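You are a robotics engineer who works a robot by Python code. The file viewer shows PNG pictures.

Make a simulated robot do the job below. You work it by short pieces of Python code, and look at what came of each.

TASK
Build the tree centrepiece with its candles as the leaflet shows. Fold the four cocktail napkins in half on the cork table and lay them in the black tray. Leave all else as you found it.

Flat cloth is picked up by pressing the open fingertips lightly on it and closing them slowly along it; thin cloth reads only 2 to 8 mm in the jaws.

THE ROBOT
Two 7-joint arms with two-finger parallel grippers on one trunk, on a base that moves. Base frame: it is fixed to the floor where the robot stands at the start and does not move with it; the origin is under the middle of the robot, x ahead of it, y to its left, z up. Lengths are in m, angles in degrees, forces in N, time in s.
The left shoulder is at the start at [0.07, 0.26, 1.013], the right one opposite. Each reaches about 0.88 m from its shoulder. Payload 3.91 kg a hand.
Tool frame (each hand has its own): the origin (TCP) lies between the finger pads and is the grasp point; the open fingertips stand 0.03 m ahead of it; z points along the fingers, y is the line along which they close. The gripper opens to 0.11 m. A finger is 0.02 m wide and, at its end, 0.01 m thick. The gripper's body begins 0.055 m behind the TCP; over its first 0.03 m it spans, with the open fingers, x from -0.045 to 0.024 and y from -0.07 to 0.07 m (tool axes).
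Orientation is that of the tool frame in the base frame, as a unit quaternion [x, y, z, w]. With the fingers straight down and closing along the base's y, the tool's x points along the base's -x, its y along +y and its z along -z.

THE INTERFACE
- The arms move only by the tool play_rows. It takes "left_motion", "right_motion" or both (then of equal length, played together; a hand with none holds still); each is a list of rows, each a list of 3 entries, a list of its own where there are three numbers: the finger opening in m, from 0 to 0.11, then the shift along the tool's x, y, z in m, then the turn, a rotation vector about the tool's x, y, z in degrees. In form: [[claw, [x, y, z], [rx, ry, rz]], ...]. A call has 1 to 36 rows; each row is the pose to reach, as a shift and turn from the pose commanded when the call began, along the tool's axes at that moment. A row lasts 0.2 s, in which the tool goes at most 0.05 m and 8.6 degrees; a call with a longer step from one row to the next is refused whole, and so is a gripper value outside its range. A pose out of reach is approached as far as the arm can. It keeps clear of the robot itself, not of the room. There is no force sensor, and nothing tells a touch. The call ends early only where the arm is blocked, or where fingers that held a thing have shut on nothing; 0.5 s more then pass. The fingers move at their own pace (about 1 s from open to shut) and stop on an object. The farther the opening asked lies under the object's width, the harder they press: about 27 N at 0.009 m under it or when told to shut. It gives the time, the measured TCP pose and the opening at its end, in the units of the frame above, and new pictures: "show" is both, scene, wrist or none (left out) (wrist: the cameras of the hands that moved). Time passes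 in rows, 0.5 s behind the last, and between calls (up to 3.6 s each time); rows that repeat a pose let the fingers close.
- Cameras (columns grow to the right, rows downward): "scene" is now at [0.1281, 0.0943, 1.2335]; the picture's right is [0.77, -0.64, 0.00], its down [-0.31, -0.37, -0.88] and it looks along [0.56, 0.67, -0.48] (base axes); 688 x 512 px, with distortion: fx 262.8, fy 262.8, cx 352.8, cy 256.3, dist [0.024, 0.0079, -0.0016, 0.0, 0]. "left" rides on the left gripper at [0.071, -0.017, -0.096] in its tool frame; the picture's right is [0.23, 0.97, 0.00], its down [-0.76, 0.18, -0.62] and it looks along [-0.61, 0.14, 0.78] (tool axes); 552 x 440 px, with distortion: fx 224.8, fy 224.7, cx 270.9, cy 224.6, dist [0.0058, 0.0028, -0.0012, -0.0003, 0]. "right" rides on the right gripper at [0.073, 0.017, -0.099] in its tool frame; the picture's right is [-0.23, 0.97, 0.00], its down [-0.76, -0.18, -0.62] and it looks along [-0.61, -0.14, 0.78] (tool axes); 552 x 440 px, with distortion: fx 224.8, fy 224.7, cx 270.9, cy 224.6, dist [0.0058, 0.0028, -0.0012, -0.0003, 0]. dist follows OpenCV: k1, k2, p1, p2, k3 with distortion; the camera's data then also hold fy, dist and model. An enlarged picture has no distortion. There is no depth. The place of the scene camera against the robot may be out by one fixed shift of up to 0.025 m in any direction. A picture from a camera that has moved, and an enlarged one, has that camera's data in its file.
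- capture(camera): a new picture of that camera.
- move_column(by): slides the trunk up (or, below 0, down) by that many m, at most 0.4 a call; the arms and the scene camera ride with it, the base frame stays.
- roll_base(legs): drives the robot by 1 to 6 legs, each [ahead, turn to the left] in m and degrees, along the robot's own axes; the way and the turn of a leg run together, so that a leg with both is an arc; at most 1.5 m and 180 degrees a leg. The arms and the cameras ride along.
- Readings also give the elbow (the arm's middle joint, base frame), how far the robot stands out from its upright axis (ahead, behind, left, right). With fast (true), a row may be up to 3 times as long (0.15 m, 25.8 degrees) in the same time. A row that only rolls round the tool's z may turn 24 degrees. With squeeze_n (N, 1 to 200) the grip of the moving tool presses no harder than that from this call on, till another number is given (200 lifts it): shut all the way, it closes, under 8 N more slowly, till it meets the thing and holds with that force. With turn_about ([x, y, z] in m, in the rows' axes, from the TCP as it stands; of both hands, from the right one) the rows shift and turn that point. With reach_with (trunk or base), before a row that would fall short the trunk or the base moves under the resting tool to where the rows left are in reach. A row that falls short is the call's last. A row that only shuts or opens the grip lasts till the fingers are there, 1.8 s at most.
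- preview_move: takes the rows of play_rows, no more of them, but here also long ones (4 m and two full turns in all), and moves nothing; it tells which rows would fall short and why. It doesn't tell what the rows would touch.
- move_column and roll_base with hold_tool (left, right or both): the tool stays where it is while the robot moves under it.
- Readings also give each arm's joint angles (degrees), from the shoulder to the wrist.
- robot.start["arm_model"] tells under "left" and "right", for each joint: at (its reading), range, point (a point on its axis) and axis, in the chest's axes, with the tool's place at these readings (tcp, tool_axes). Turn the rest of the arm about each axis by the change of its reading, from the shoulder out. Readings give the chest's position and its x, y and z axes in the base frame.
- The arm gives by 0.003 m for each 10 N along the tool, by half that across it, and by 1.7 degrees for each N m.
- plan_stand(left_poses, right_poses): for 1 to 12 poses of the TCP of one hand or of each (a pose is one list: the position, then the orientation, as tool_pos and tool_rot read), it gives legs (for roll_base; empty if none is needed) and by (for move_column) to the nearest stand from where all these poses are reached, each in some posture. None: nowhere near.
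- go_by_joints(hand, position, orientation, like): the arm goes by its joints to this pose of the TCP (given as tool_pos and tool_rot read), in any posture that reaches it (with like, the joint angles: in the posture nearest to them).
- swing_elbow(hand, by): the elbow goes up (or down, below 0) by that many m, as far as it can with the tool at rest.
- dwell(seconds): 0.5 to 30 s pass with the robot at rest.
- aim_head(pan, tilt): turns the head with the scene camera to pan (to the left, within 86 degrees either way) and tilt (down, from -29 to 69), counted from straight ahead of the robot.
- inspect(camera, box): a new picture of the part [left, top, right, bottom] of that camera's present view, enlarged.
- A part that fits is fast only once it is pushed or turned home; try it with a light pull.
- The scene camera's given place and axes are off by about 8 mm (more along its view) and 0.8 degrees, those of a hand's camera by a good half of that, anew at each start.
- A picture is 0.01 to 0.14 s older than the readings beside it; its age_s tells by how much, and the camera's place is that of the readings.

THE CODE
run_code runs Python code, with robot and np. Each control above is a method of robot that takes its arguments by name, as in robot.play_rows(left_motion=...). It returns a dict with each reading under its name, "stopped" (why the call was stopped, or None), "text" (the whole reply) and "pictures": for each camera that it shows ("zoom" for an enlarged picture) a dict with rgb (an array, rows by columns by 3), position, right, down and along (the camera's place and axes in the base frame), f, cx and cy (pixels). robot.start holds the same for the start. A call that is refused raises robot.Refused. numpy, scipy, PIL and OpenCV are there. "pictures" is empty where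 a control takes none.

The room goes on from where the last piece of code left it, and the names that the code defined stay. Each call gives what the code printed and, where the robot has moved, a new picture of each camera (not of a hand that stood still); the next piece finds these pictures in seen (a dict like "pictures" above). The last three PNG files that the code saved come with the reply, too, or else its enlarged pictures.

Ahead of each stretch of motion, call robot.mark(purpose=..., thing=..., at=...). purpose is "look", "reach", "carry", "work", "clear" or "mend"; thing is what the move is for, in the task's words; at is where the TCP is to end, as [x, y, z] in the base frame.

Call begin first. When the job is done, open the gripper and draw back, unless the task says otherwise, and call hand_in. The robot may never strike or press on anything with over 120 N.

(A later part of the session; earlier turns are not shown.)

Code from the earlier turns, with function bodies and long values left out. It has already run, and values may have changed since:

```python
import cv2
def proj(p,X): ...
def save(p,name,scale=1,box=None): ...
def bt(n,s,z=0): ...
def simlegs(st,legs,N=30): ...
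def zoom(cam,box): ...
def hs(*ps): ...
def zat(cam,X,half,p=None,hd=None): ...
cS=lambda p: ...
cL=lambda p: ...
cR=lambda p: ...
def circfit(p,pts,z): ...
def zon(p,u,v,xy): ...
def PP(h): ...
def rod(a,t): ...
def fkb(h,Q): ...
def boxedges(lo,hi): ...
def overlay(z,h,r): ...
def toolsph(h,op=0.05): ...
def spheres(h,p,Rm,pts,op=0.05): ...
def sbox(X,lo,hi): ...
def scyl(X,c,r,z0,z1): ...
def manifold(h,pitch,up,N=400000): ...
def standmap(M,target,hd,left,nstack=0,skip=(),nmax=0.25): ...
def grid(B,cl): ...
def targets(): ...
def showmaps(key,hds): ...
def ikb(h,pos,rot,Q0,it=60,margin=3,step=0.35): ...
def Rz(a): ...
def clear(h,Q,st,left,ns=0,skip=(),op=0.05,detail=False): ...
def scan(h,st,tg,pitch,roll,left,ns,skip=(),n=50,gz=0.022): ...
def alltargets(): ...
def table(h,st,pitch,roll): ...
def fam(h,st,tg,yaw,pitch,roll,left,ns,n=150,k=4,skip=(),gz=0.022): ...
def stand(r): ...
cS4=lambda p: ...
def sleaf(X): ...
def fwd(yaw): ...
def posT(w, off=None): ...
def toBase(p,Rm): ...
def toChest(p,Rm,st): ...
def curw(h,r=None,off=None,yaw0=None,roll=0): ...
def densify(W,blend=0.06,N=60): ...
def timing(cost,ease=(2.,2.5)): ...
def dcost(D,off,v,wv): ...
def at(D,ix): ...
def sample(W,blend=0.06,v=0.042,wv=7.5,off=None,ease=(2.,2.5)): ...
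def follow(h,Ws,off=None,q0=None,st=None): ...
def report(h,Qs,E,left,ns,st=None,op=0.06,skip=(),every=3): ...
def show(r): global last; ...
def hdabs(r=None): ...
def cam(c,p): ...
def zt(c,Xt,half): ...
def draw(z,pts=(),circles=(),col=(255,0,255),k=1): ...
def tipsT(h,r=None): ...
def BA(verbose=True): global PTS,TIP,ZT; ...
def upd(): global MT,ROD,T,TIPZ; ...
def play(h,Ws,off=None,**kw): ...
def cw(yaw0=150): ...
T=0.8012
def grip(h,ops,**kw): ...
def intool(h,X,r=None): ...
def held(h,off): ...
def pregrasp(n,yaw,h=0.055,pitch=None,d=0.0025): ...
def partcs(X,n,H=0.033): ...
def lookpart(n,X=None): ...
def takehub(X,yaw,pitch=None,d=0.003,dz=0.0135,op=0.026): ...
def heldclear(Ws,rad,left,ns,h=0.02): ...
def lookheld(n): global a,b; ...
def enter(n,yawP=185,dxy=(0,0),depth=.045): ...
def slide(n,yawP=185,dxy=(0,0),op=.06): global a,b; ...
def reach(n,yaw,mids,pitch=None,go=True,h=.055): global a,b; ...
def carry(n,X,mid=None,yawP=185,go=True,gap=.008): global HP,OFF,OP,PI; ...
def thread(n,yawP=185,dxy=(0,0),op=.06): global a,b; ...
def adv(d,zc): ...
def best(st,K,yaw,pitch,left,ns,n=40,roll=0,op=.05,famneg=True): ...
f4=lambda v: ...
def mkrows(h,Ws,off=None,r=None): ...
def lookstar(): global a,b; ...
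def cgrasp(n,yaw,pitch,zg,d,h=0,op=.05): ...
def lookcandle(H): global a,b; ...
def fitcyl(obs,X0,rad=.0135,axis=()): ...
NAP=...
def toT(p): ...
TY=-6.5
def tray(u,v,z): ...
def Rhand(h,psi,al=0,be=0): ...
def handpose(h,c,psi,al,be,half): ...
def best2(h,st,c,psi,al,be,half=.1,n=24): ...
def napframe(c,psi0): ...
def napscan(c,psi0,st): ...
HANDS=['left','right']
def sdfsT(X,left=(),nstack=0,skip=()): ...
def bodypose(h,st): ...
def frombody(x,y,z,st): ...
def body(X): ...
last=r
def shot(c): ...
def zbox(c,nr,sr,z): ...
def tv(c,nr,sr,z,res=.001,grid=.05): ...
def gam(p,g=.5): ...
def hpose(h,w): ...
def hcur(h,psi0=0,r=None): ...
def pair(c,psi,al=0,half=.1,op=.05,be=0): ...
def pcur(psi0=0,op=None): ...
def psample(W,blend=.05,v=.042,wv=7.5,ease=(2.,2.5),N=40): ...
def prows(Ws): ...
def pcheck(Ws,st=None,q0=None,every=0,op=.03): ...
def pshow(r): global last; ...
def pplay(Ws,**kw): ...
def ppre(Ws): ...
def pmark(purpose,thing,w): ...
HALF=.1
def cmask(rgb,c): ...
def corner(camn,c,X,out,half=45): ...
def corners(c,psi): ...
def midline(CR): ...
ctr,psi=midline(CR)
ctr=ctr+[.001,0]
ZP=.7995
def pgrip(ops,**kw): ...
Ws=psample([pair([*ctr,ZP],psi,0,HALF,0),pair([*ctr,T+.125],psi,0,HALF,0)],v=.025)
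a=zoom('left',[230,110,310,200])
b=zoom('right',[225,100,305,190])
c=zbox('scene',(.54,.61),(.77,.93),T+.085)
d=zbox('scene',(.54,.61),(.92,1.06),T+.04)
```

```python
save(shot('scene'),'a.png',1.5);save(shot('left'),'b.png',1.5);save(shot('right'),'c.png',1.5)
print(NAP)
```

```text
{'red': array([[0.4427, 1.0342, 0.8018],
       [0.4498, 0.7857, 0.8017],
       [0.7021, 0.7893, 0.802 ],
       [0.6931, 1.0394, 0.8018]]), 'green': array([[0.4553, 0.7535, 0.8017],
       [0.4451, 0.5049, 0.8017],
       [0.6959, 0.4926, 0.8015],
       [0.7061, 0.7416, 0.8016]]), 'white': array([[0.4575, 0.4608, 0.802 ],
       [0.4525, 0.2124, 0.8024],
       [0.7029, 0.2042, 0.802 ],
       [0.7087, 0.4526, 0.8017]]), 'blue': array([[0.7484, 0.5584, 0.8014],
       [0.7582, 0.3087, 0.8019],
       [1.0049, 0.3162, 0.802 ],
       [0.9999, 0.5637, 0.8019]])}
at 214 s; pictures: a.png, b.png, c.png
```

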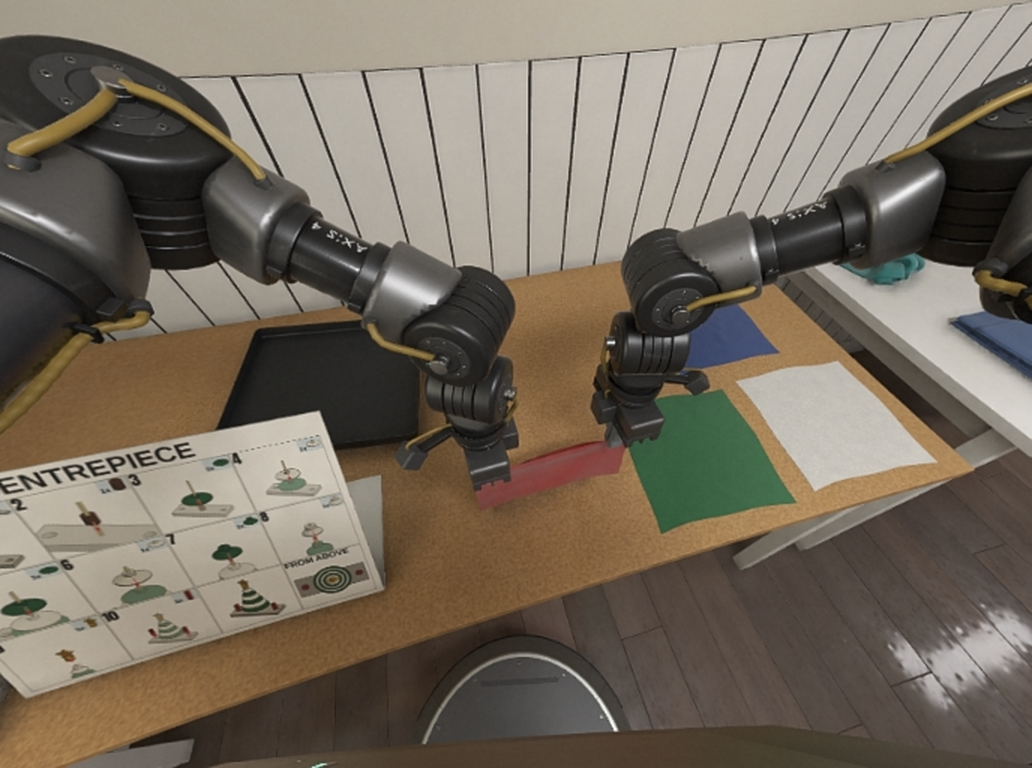

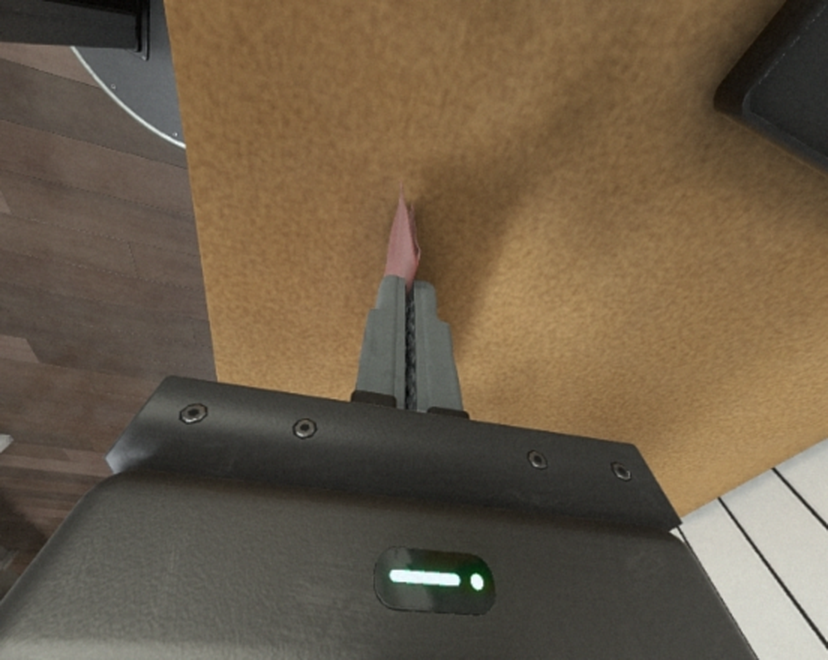

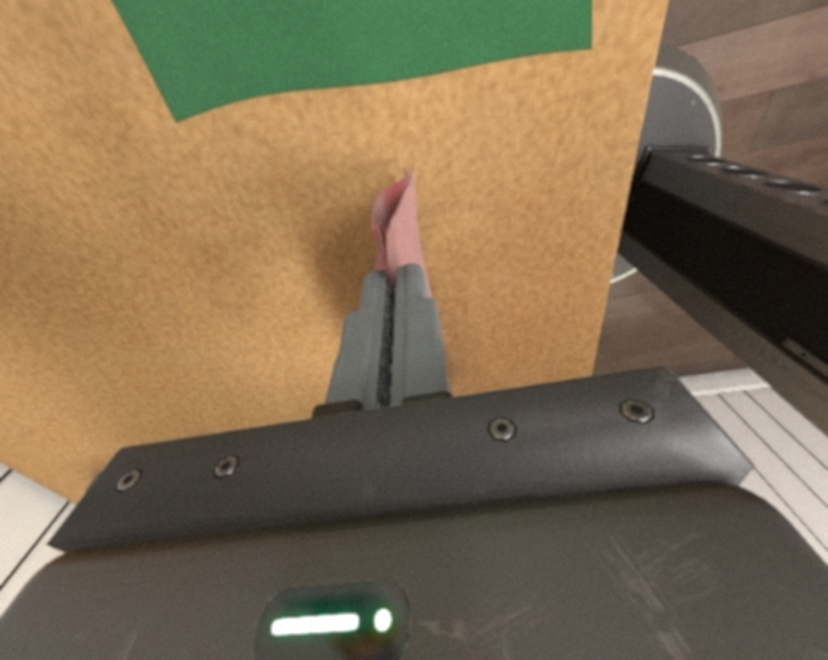

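```python
def pp(c0,psi,du,h,al=0,op=0,half=.1,dv=0):return pair(np.array([c0[0],c0[1],T+h])+fwd(psi)*du+fwd(psi+90)*dv,psi,al,half,op)
W=[pcur(psi,0),pp(ctr,psi,.03,.10),pp(ctr,psi,.08,.068),pp(ctr,psi,.115,.038),pp(ctr,psi,.138,.008)]
Ws=psample(W,.02,v=.022)
r=pcheck(Ws,every=3);print(len(Ws),r['ok'])
if r['ok'] and ppre(Ws):
    pmark('work','red cocktail napkin',Ws[-1]);r=pplay(Ws)
    save(zt('scene',(.65,.91,T),70),'a.png',1.5);save(shot('left'),'b.png',1.5);save(shot('right'),'c.png',1.5)
```

```text
left 0 [  96.    1. -118.  109.  -61.   -3.  121.] [0.65 1.2  1.33] e0.000 arm 0.152 leaf tool 0.097 leaf self 0.21
3 [  93.    2. -122.   98.  -58.   -1.  109.] [0.66 1.21 1.3 ] e0.000 arm 0.131 leaf tool 0.074 leaf self 0.24
6 [  89.    1. -126.   84.  -54.    3.   98.] [0.66 1.21 1.28] e0.000 arm 0.118 leaf tool 0.081 table self 0.24
9 [  85.   -0. -129.   72.  -51.    6.   91.] [0.65 1.2  1.25] e0.000 arm 0.096 leaf tool 0.047 table self 0.23
rows 10 max err 0.0000 min arm 0.096 leaf min tool 0.047 table @9 max dq 5.0
right 0 [  96.   20. -119.  110.  -62.   -3.   73.] [0.51 0.62 1.33] e0.000 arm 0.285 table tool 0.157 table self 0.27
3 [  92.   16. -121.   95.  -60.   -0.   64.] [0.53 0.64 1.3 ] e0.000 arm 0.249 table tool 0.121 table self 0.28
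6 [  87.    9. -123.   76.  -56.    5.   55.] [0.54 0.68 1.27] e0.000 arm 0.209 table tool 0.081 table self 0.26
9 [  83.    4. -126.   62.  -54.   10.   48.] [0.54 0.72 1.24] e0.000 arm 0.175 table tool 0.047 table self 0.24
rows 10 max err 0.0000 min arm 0.175 table min tool 0.047 table @9 max dq 7.0
arm to arm 0.071
10 True
every row is in reach
t 217.0 stopped None stand [  0.1671   1.0656 -12.2271   1.3021]
left [ 0.7082  1.0188  0.8084  2.4027 -0.0304  0.1592  0.002 ] q [84.3, -0.3, -128.3, 72.0, -51.6, 5.5, 90.8] elbow [0.651 1.2   1.246]
right [ 0.7154  0.8188  0.8095  2.149  -0.1292  0.1892  0.0025] q [82.7, 4.1, -126.2, 61.5, -53.7, 10.0, 48.7] elbow [0.545 0.716 1.236]
at 217 s; pictures: scene, right, left, a.png, b.png, c.png
```

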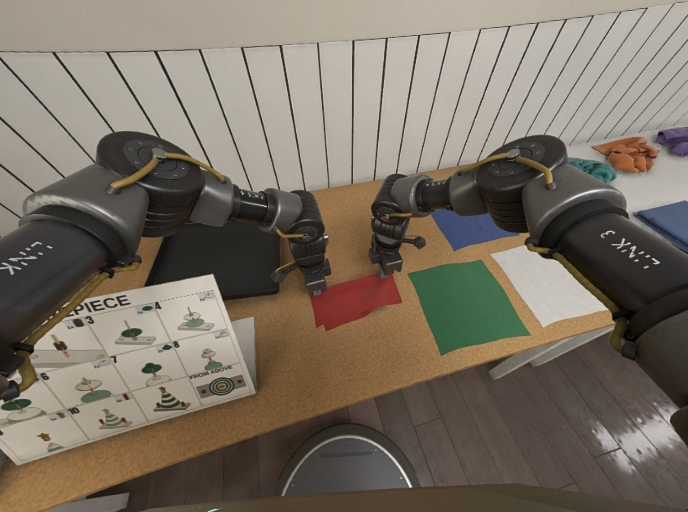

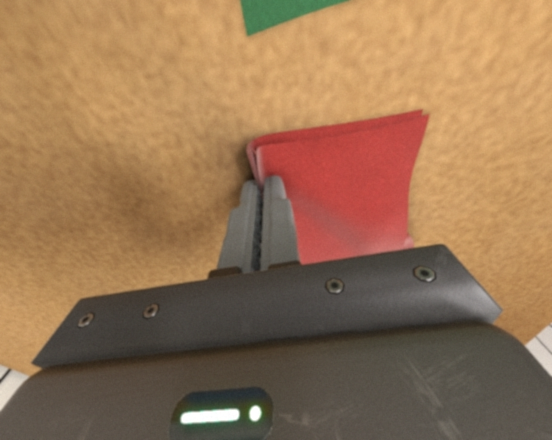

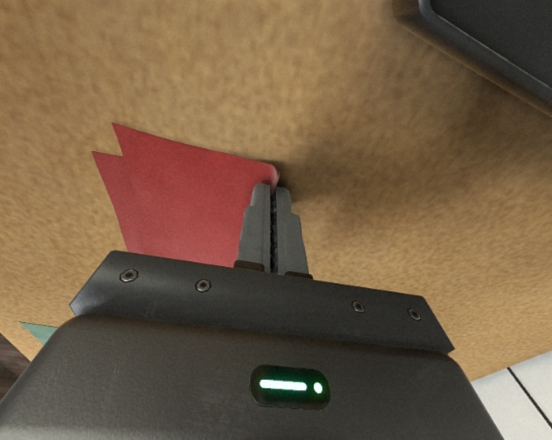

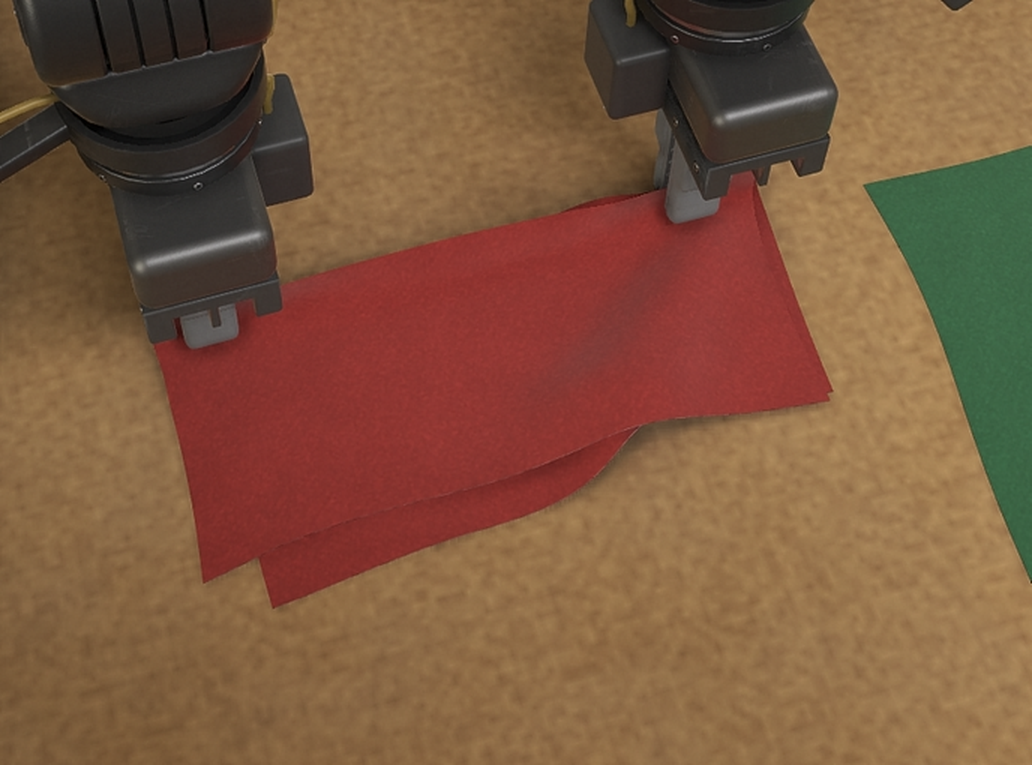

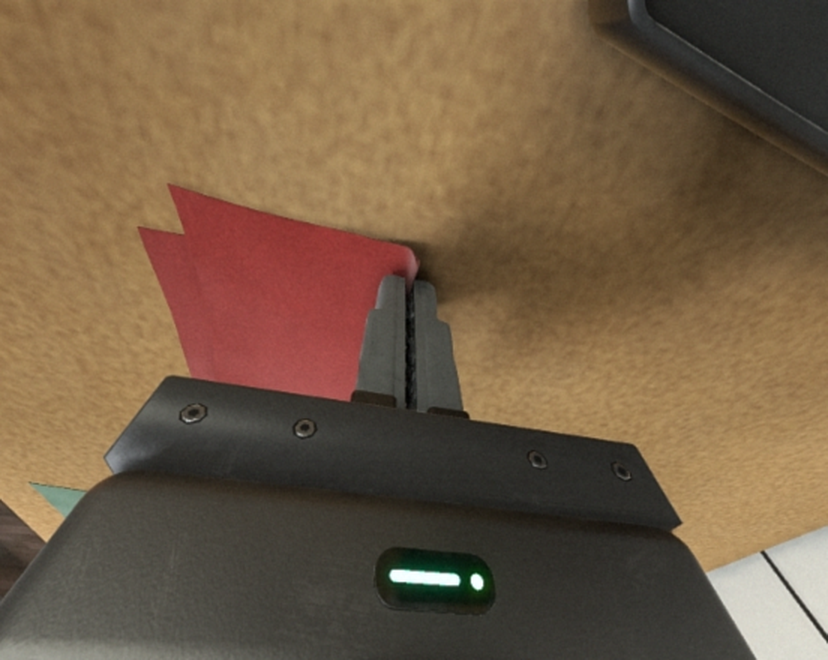

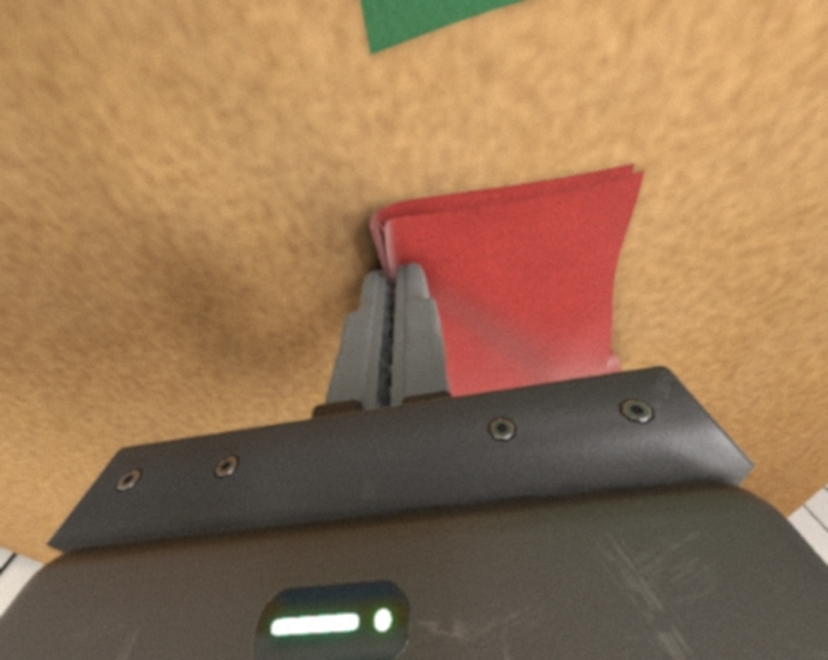

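```python
save(tv('scene',(.54,.78),(.75,1.09),T+.003,.0004,.02),'a.png')
save(zt('right',(.71,.80,T+.01),45),'b.png',1.5)
save(zt('left',(.70,1.04,T+.01),45),'c.png',1.5)
```

```text
at 217 s; pictures: a.png, b.png, c.png
```

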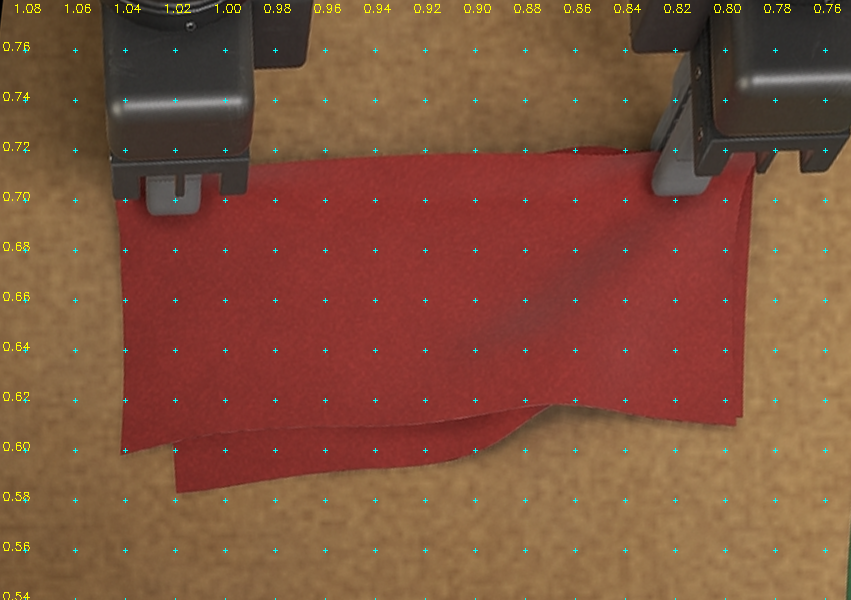

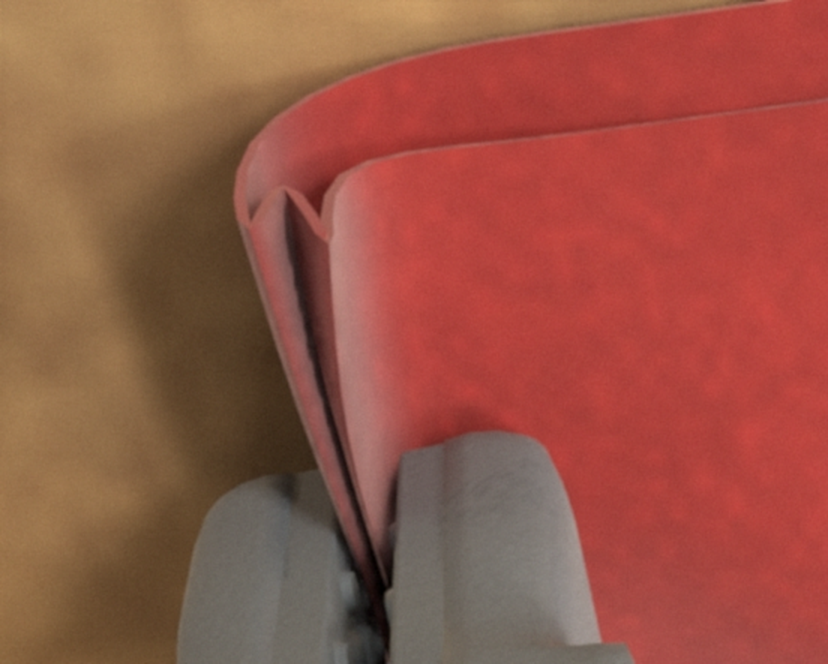

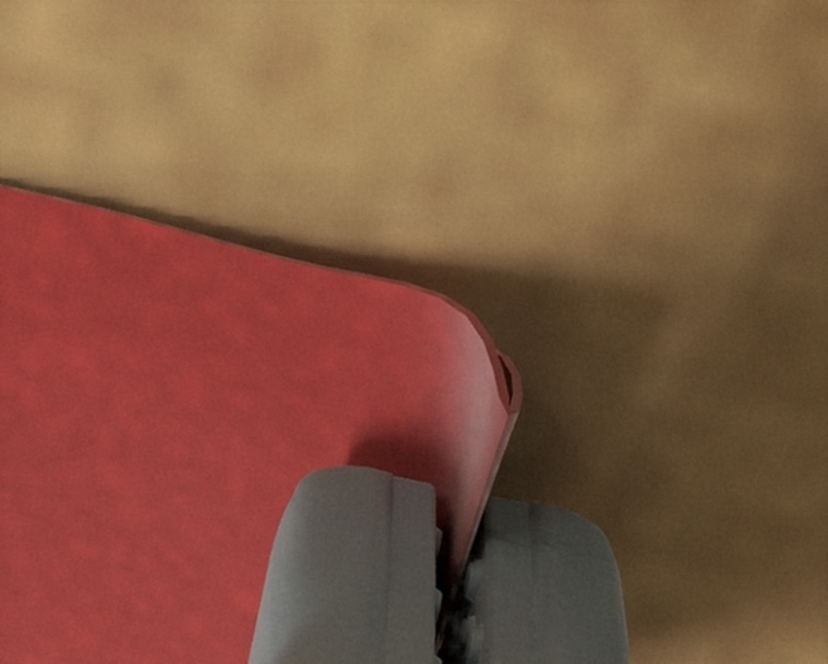

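```python
TC=np.array([0.913,1.285]);ZF=0.807
def tp(u,h,al,op=0,v=-.01,half=.1):return pair(tray(u,v,ZF+h),TY,al,half,op)
def rel(w,st0,st1):
    # the same pose against the robot, after the base has gone from st0 to st1
    w=w.copy()
    for k in(0,7):
        d=w[k:k+3]-[st0[0],st0[1],st0[3]];w[k:k+3]=Rz(st1[2]-st0[2])@d+[st1[0],st1[1],st1[3]];w[k+3]+=st1[2]-st0[2]
    return w
import io,contextlib
def quiet(f,*a,**k):
    b=io.StringIO()
    with contextlib.redirect_stdout(b):r=f(*a,**k)
    return r,b.getvalue()
back=[tp(.15,.145,40),tp(.125,.10,38),tp(.078,.068,33),tp(.045,.038,30),tp(.022,.008,28)]
for st in ([.29,1.09,10,1.302],[.29,1.09,10,1.25],[.30,1.10,15,1.25],[.29,1.15,4,1.25],[.29,1.15,4,1.302],[.30,1.08,6,1.25],[.30,1.12,8,1.27]):
    out=[]
    for w in (back[0],back[1],back[-1]):
        c=(w[:3]+w[7:10])/2
        out.append([round(float(best2(h,np.array(st),c,TY,w[4],0)[0]),3) for h in HANDS])
    print(st,out)
```

```text
[0.29, 1.09, 10, 1.302] [[0.162, 0.222], [0.139, 0.197], [0.092, 0.101]]
[0.29, 1.09, 10, 1.25] [[0.153, 0.222], [0.134, 0.197], [0.095, 0.101]]
[0.3, 1.1, 15, 1.25] [[0.136, 0.222], [0.124, 0.197], [0.09, 0.101]]
[0.29, 1.15, 4, 1.25] [[0.171, 0.216], [0.148, 0.195], [0.101, 0.101]]
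[0.29, 1.15, 4, 1.302] [[0.189, 0.218], [0.165, 0.194], [0.101, 0.101]]
[0.3, 1.08, 6, 1.25] [[0.169, 0.213], [0.154, 0.197], [0.101, 0.101]]
[0.3, 1.12, 8, 1.27] [[0.15, 0.222], [0.154, 0.197], [0.101, 0.101]]
at 217 s; pictures: none, as the robot has not moved
```

```python
st0=stand(last)
def basecheck(w,q,st0,legs,N=6):
    P=simlegs(st0[:3],legs,N);m=[9,9];who=['','']
    for x in P:
        st=np.r_[x,st0[3]]
        for h in HANDS:
            a,t,ds,ka,kt=clear(h,q[h][None],st,[],0,op=.03,detail=True)
            if a[0]<m[0]:m[0]=a[0];who[0]=h+' '+ka[0]
            if t[0]<m[1]:m[1]=t[0];who[1]=h+' '+kt[0]
    print('base end',P[-1].round(3),'arm %.3f %s tool %.3f %s'%(m[0],who[0],m[1],who[1]));return np.r_[P[-1],st0[3]]
wc=pp(ctr,psi,.135,.17,al=15);wc=pair((wc[:3]+wc[7:10])/2,-8,15,op=0)
W=[pcur(psi,0),pp(ctr,psi,.125,.06,al=3),wc];Ws1=psample(W,.04,v=.032)
r=pcheck(Ws1);print(len(Ws1),r['ok'])
for legs in ([[.128,24]],[[.135,28]]):
    st1=basecheck(wc,r,st0,legs)
    W=[rel(wc,st0,st1)]+back;Ws=psample(W,.02,v=.035);r2=pcheck(Ws,st1,r,every=4);print(len(Ws),r2['ok'],W[0].round(3))
```

```text
left 6 [ 104.    4. -123.   99.  -59.   -5.   97.] [0.65 1.23 1.38] e0.000 arm 0.157 leaf tool 0.080 leaf self 0.24
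rows 7 max err 0.0000 min arm 0.103 leaf min tool 0.058 table @0 max dq 6.0
right 6 [ 100.   17. -116.  100.  -63.   -9.   79.] [0.52 0.64 1.35] e0.000 arm 0.329 table tool 0.201 table self 0.28
rows 7 max err 0.0000 min arm 0.187 table min tool 0.059 table @0 max dq 8.0
arm to arm 0.075
7 True
base end [ 0.294  1.065 11.773] arm 0.111 left leaf tool 0.059 left leaf
left 0 [ 104.    4. -123.   97.  -58.   -6.   94.] [0.67 1.41 1.38] e0.000 arm 0.127 leaf tool 0.097 leaf self 0.24
4 [ 100.    7. -130.   78.  -42.   -9.   67.] [0.67 1.43 1.35] e0.000 arm 0.177 leaf tool 0.155 tray self 0.25
8 [  90.    6. -136.   50.  -21.    2.   44.] [0.68 1.43 1.28] e0.000 arm 0.142 leaf tool 0.123 tray self 0.25
12 [  87.   11. -138.   64.  -22.   -5.   45.] [0.66 1.46 1.26] e0.000 arm 0.109 leaf tool 0.058 tray self 0.27
14 [  84.   12. -139.   65.  -21.   -6.   45.] [0.66 1.47 1.24] e0.000 arm 0.090 leaf tool 0.031 tray self 0.27
rows 15 max err 0.0000 min arm 0.090 leaf min tool 0.031 tray @14 max dq 8.0
right 0 [ 100.   16. -116.   99.  -62.  -10.   79.] [0.79 0.83 1.35] e0.000 arm 0.213 leaf tool 0.182 tray self 0.28
4 [  96.    5. -118.   79.  -60.  -17.   82.] [0.79 0.89 1.33] e0.000 arm 0.206 leaf tool 0.155 tray self 0.25
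8 [  87.  -11. -123.   45.  -57.  -19.   80.] [0.75 0.99 1.27] e0.000 arm 0.203 leaf tool 0.123 tray self 0.20
12 [  80.  -11. -122.   54.  -59.  -22.   88.] [0.75 0.99 1.22] e0.000 arm 0.130 leaf tool 0.049 tray self 0.19
14 [  77.  -11. -122.   53.  -58.  -22.   88.] [0.74 0.99 1.2 ] e0.000 arm 0.112 leaf tool 0.031 tray self 0.19
rows 15 max err 0.0000 min arm 0.112 leaf min tool 0.031 tray @14 max dq 10.0
arm to arm 0.081
15 True [ 0.821  1.247  0.971 16.    15.     0.     0.     0.876  1.055  0.971 16.    15.     0.     0.   ]
base end [ 0.301  1.07  15.773] arm 0.107 left leaf tool 0.056 left leaf
left 0 [ 104.    4. -123.   96.  -58.   -6.   94.] [0.65 1.44 1.38] e0.000 arm 0.123 leaf tool 0.088 leaf self 0.24
4 [  99.    3. -130.   73.  -40.   -7.   63.] [0.66 1.44 1.34] e0.000 arm 0.180 leaf tool 0.153 tray self 0.24
8 [  87.    0. -136.   45.  -20.    4.   43.] [0.67 1.42 1.26] e0.000 arm 0.122 leaf tool 0.102 tray self 0.24
12 [  84.    6. -138.   61.  -22.   -4.   45.] [0.65 1.46 1.24] e0.000 arm 0.090 leaf tool 0.041 tray self 0.25
13 [  84.    6. -139.   61.  -22.   -4.   45.] [0.65 1.46 1.24] e0.000 arm 0.083 leaf tool 0.031 tray self 0.25
rows 14 max err 0.0000 min arm 0.083 leaf min tool 0.031 tray @13 max dq 12.0
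right 0 [ 100.   16. -116.   99.  -62.  -10.   79.] [0.81 0.86 1.35] e0.000 arm 0.199 leaf tool 0.167 leaf self 0.28
4 [  96.    8. -119.   81.  -61.  -20.   85.] [0.81 0.92 1.33] e0.000 arm 0.204 leaf tool 0.153 tray self 0.26
8 [  87.   -3. -123.   58.  -59.  -24.   88.] [0.79 0.99 1.27] e0.000 arm 0.195 leaf tool 0.102 tray self 0.22
12 [  79.   -5. -121.   63.  -60.  -25.   95.] [0.77 0.99 1.22] e0.000 arm 0.123 leaf tool 0.041 tray self 0.21
13 [  78.   -5. -121.   63.  -60.  -25.   95.] [0.77 0.99 1.21] e0.000 arm 0.117 leaf tool 0.031 tray self 0.21
rows 14 max err 0.0000 min arm 0.117 leaf min tool 0.031 tray @13 max dq 9.0
arm to arm 0.080
14 True [ 0.814  1.288  0.971 20.    15.     0.     0.     0.882  1.1    0.971 20.    15.     0.     0.   ]
at 217 s; pictures: none, as the robot has not moved
```

```python
pmark('carry','red cocktail napkin',back[-1])
if ppre(Ws1):
    r=pplay(Ws1)
    if not r['stopped']:
        r=robot.roll_base(legs=[[.128,24]]);pshow(r)
w=pcur(10);c=(w[:3]+w[7:10])/2
save(zt('scene',c-[0,0,.06],60),'a.png',1.5);save(shot('left'),'b.png',1.5);save(shot('right'),'c.png',1.5)
```

```text
every row is in reach
t 218.8 stopped None stand [  0.1675   1.0655 -12.2328   1.3016]
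left [ 0.7223  1.0169  0.9714 -8.1076 14.8012 -0.2785  0.002 ] q [104.0, 4.2, -121.8, 98.2, -59.9, -5.0, 96.9] elbow [0.654 1.227 1.377]
right [ 0.6944  0.8191  0.9711 -7.9187 14.9437  0.0752  0.0025] q [99.9, 16.7, -115.7, 100.6, -62.9, -9.4, 78.4] elbow [0.522 0.639 1.352]
t 221.0 stopped None stand [ 0.2953  1.0662 11.7923  1.3015]
left [ 0.8211  1.2478  0.9701 16.0209 14.912   0.0427  0.002 ] q [103.8, 4.4, -121.7, 98.6, -59.8, -5.6, 97.0] elbow [0.673 1.412 1.376]
right [ 0.8762  1.0554  0.9699 16.3187 15.1694 -0.3372  0.0025] q [99.9, 16.5, -115.7, 100.7, -63.1, -9.7, 78.6] elbow [0.792 0.82  1.352]
at 222 s; pictures: scene, right, left, a.png, b.png, c.png
```

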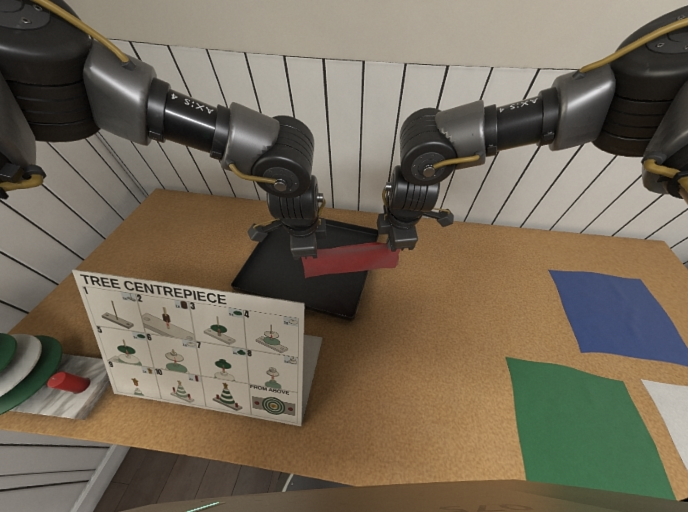

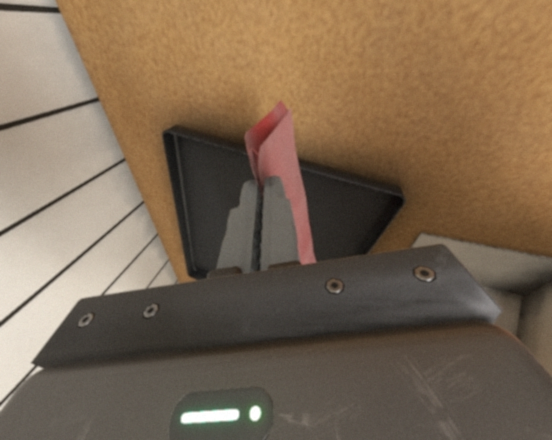

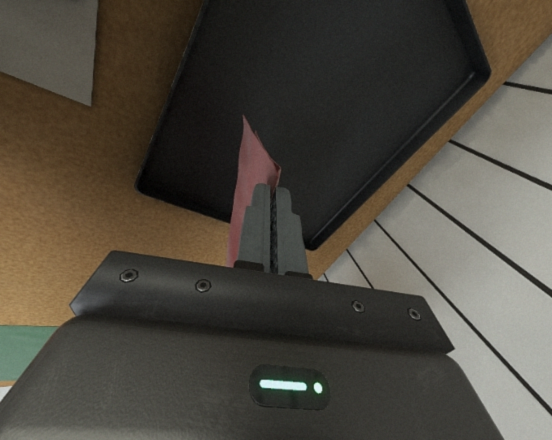

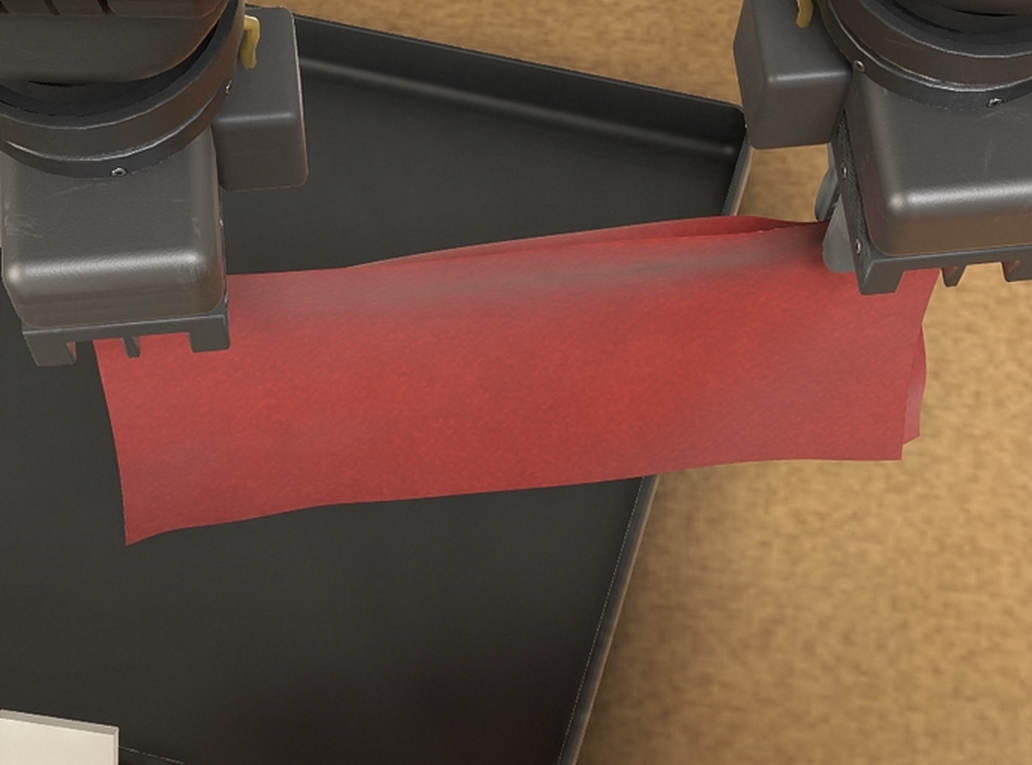

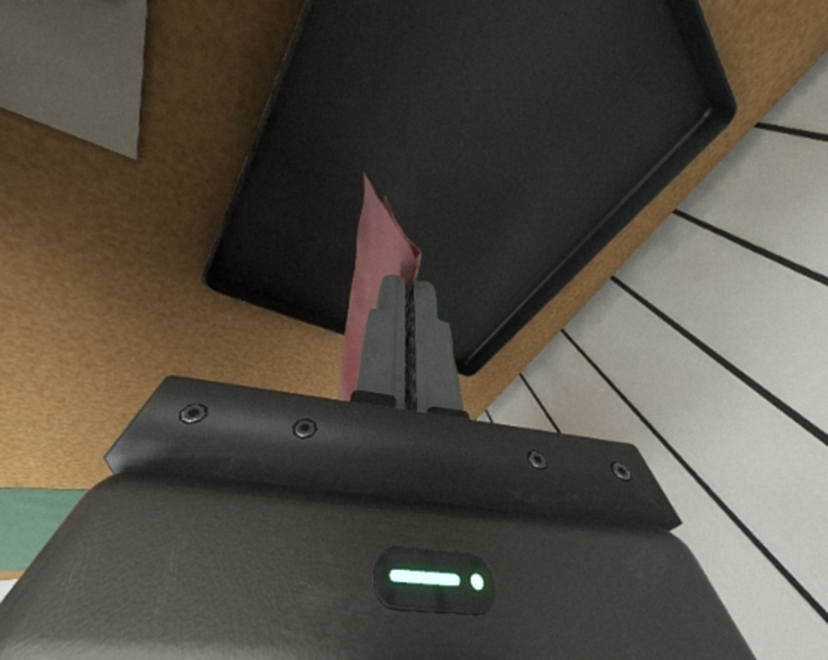

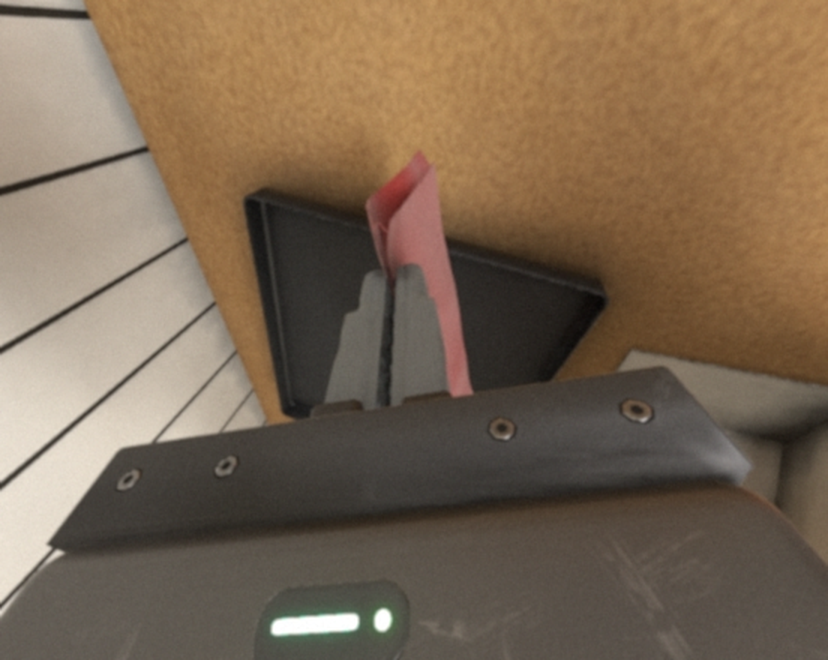

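```python
def trayline(c,p,u,v,z,col):
    P=np.array([tray(a,b,z) for a,b in((-u,-v),(u,-v),(u,v),(-u,v),(-u,-v))]);X=np.vstack([np.linspace(P[i],P[i+1],40) for i in range(4)])
    uv=proj(p,np.array([bt(*x) for x in X]));im=p['rgb']
    for a,b in uv:
        if 0<=a<im.shape[1] and 0<=b<im.shape[0]:cv2.circle(im,(int(round(a)),int(round(b))),1,col,-1)
for c,n in(('scene','a.png'),('left','b.png'),('right','c.png')):
    p=zbox(c,(.70,1.12),(1.07,1.50),.82);p=dict(p);p['rgb']=np.ascontiguousarray((255*(p['rgb']/255.)**.55).astype(np.uint8))
    trayline(c,p,.164,.1785,.827,(255,0,0));trayline(c,p,.155,.17,ZF,(0,255,0));save(p,n,1.5)
```

```text
at 224 s; pictures: a.png, b.png, c.png
```

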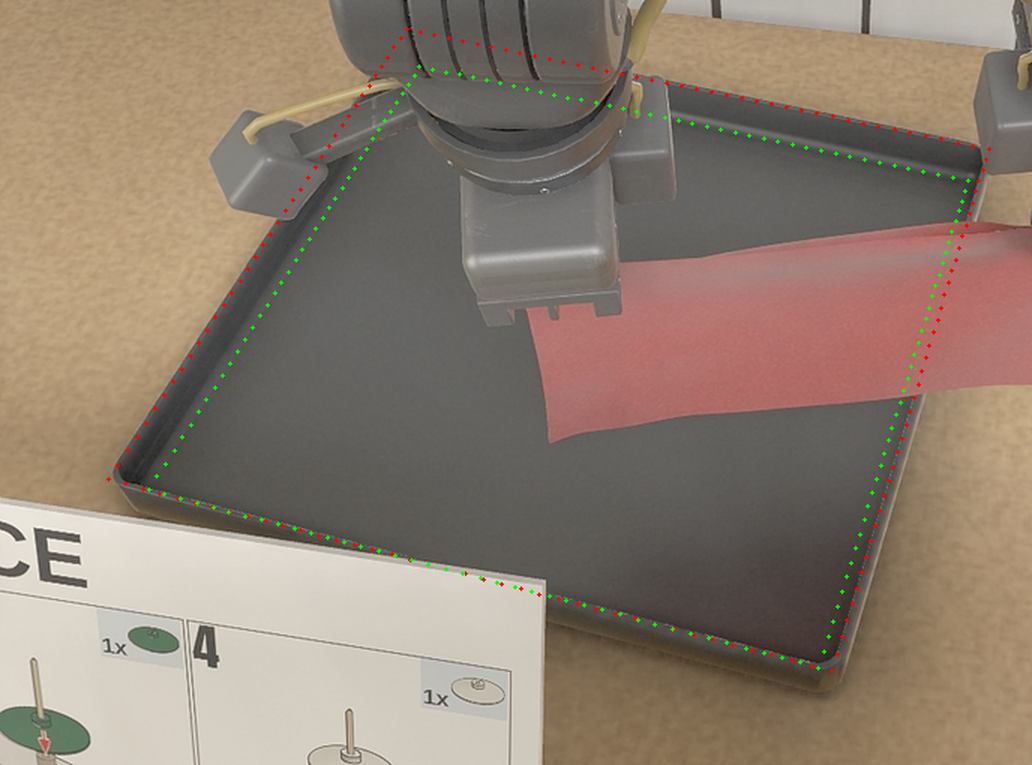

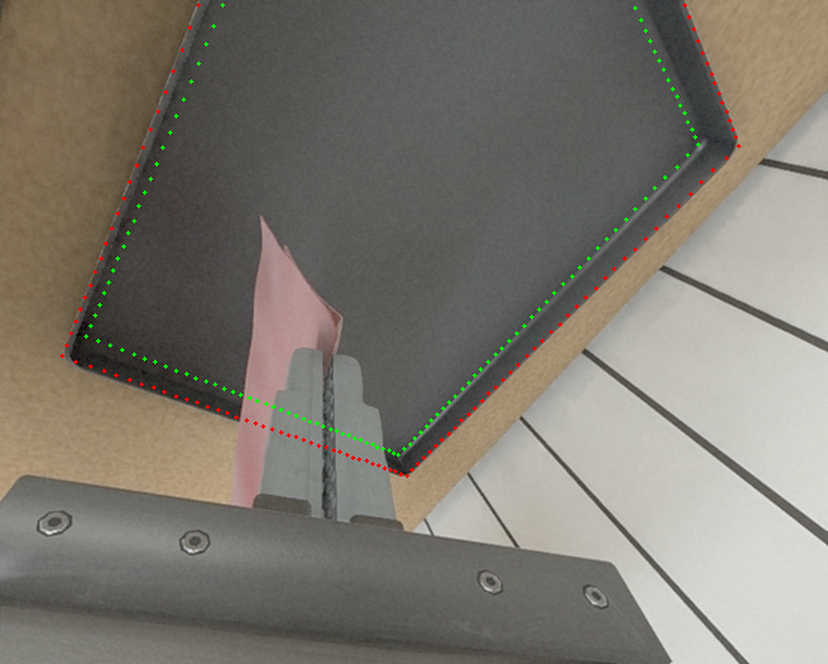

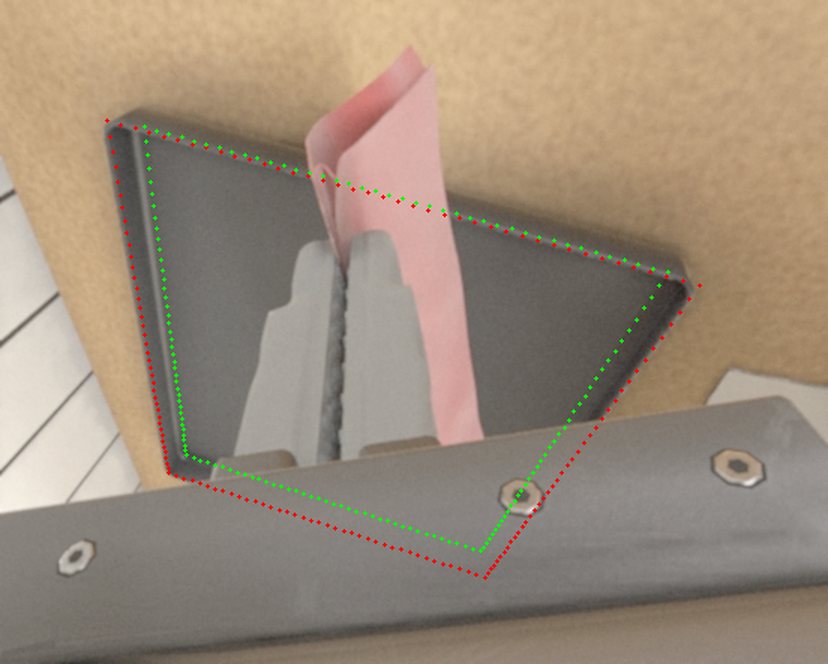

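```python
ZF=.806
back=[tp(.138,.142,30,v=0),tp(.116,.107,30,v=0),tp(.070,.070,30,v=0),tp(.036,.038,30,v=0),tp(.012,.009,30,v=0)]
Ws1=psample([pcur(10,0),back[0]],v=.04);r1=pcheck(Ws1)
Ws2=psample(back,.02,v=.022);r2=pcheck(Ws2,None,r1);print(len(Ws1),len(Ws2),r1['ok'],r2['ok'])
if r1['ok'] and r2['ok'] and ppre(Ws1+Ws2):
    pmark('carry','red cocktail napkin',back[-1]);r=pplay(Ws1)
    save(shot('left'),'b.png',1.5);save(shot('right'),'c.png',1.5);save(zt('scene',tray(.138,0,.89),50),'a.png',1.5)
```

```text
left 8 [  90.    1. -137.   37.  -30.   18.   41.] [0.68 1.4  1.28] e0.000 arm 0.143 leaf tool 0.116 wall self 0.24
rows 9 max err 0.0000 min arm 0.128 leaf min tool 0.098 leaf @0 max dq 10.0
right 8 [  88.  -15. -124.   33.  -59.   -2.   73.] [0.74 1.02 1.27] e0.000 arm 0.207 wall tool 0.136 wall self 0.19
rows 9 max err 0.0000 min arm 0.207 wall min tool 0.136 wall @8 max dq 12.0
arm to arm 0.064
left 9 [  84.   16. -137.   70.  -20.  -11.   42.] [0.65 1.49 1.24] e0.000 arm 0.078 leaf tool 0.030 tray self 0.28
rows 10 max err 0.0000 min arm 0.078 leaf min tool 0.030 tray @9 max dq 6.0
right 9 [  77.  -13. -124.   54.  -59.  -24.   92.] [0.74 1.01 1.2 ] e0.000 arm 0.096 leaf tool 0.030 tray self 0.18
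rows 10 max err 0.0000 min arm 0.096 leaf min tool 0.030 tray @9 max dq 4.0
arm to arm 0.066
9 10 True True
every row is in reach
t 225.9 stopped None stand [ 0.294   1.0648 11.7923  1.3012]
left [ 1.0609  1.3679  0.949  -6.4573 30.0208 -0.1129  0.002 ] q [88.3, 1.9, -128.6, 34.7, -35.2, 15.4, 33.5] elbow [0.682 1.399 1.271]
right [ 1.0384  1.1688  0.9489 -6.8384 30.1157  0.2896  0.0025] q [87.3, -14.5, -121.6, 31.9, -60.0, -4.2, 71.8] elbow [0.742 1.015 1.268]
at 227 s; pictures: scene, right, left, b.png, c.png, a.png
```

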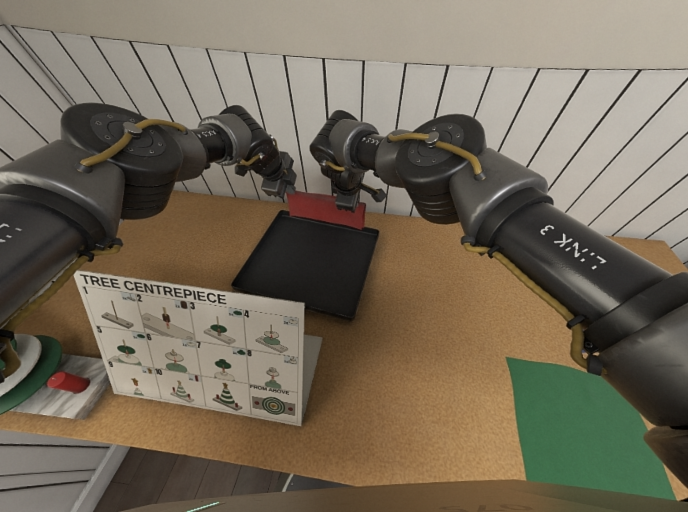

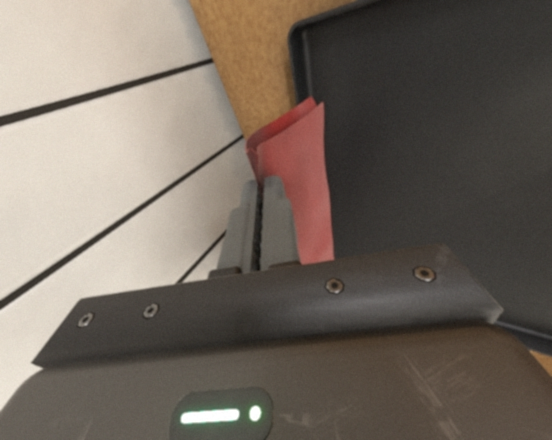

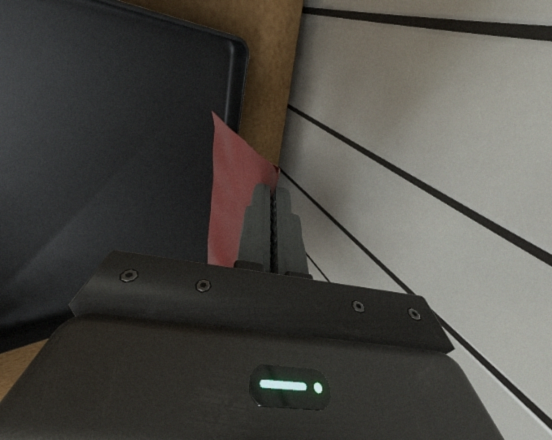

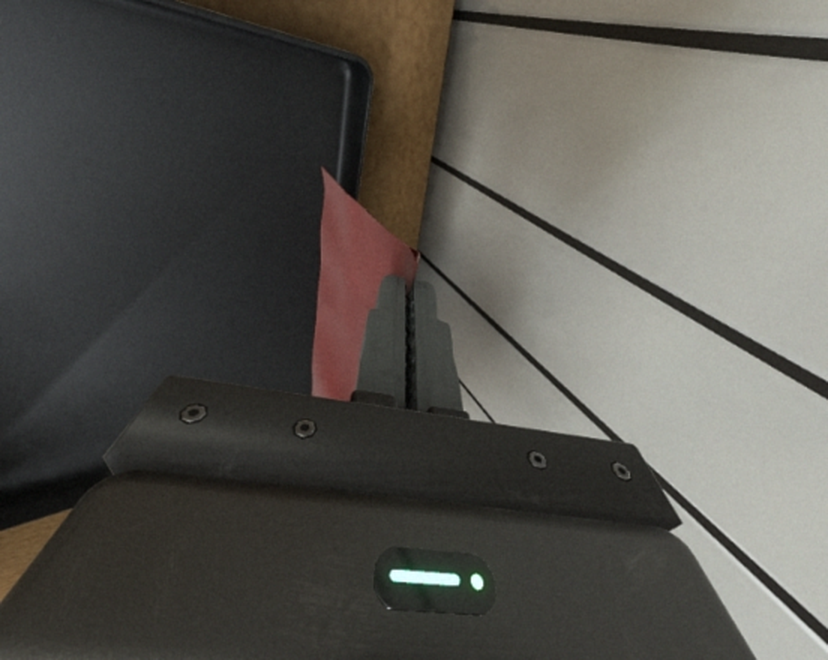

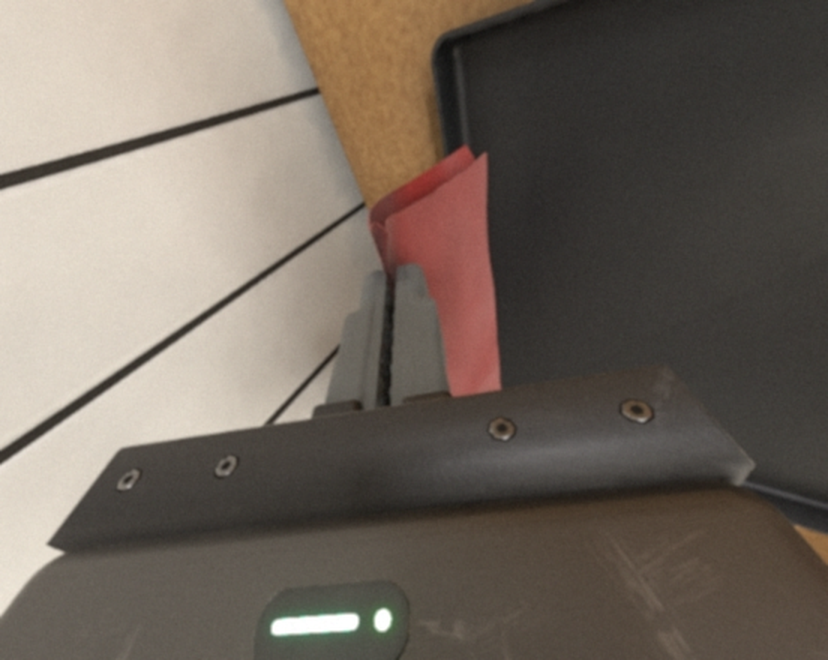

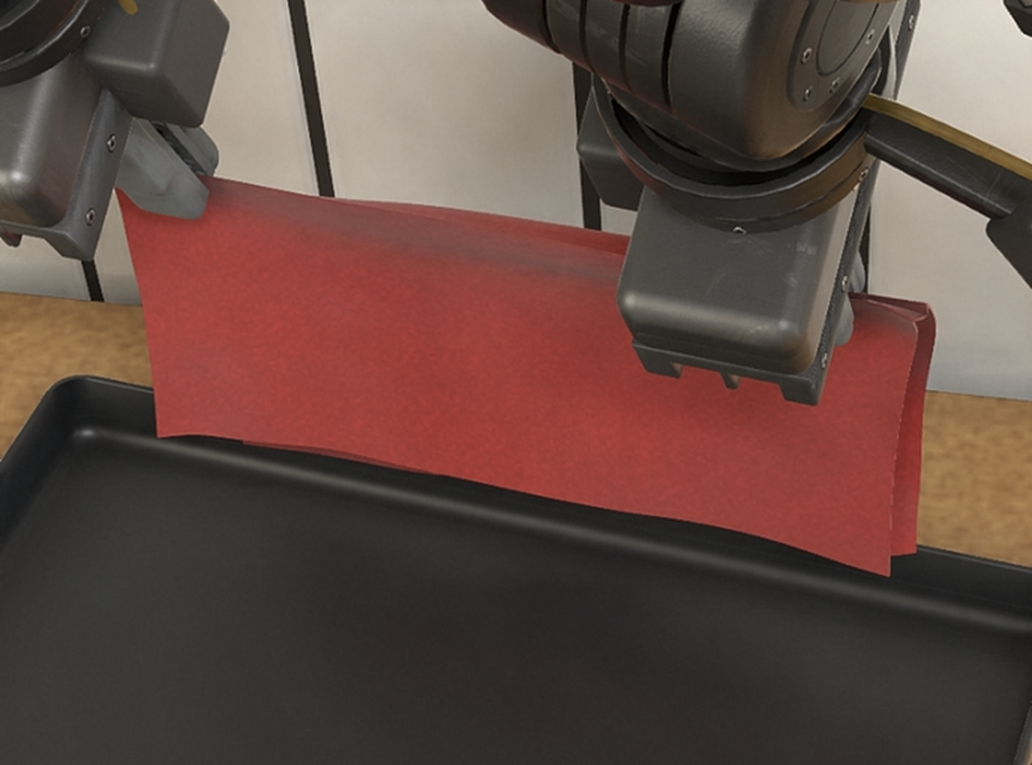

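```python
Ws2=psample([pcur(TY,0)]+back[1:],.02,v=.022)
r=pplay(Ws2)
def traytv(c='scene',res=.0005):return tv(c,(.72,1.11),(1.08,1.49),ZF+.003,res,.02)
save(traytv(),'a.png');save(shot('left'),'b.png',1.5);save(shot('right'),'c.png',1.5)
```

```text
t 229.1 stopped None stand [ 0.2939  1.0649 11.7923  1.3021]
left [ 0.9358  1.3833  0.8155 -6.3306 30.1084  0.0138  0.002 ] q [78.5, 20.0, -121.5, 68.5, -27.8, -14.6, 31.2] elbow [0.634 1.508 1.214]
right [ 0.9128  1.1836  0.8157 -6.0881 29.6137 -0.0215  0.0025] q [75.7, -12.2, -119.8, 53.7, -59.5, -26.0, 88.4] elbow [0.736 1.    1.197]
at 229 s; pictures: scene, right, left, a.png, b.png, c.png
```

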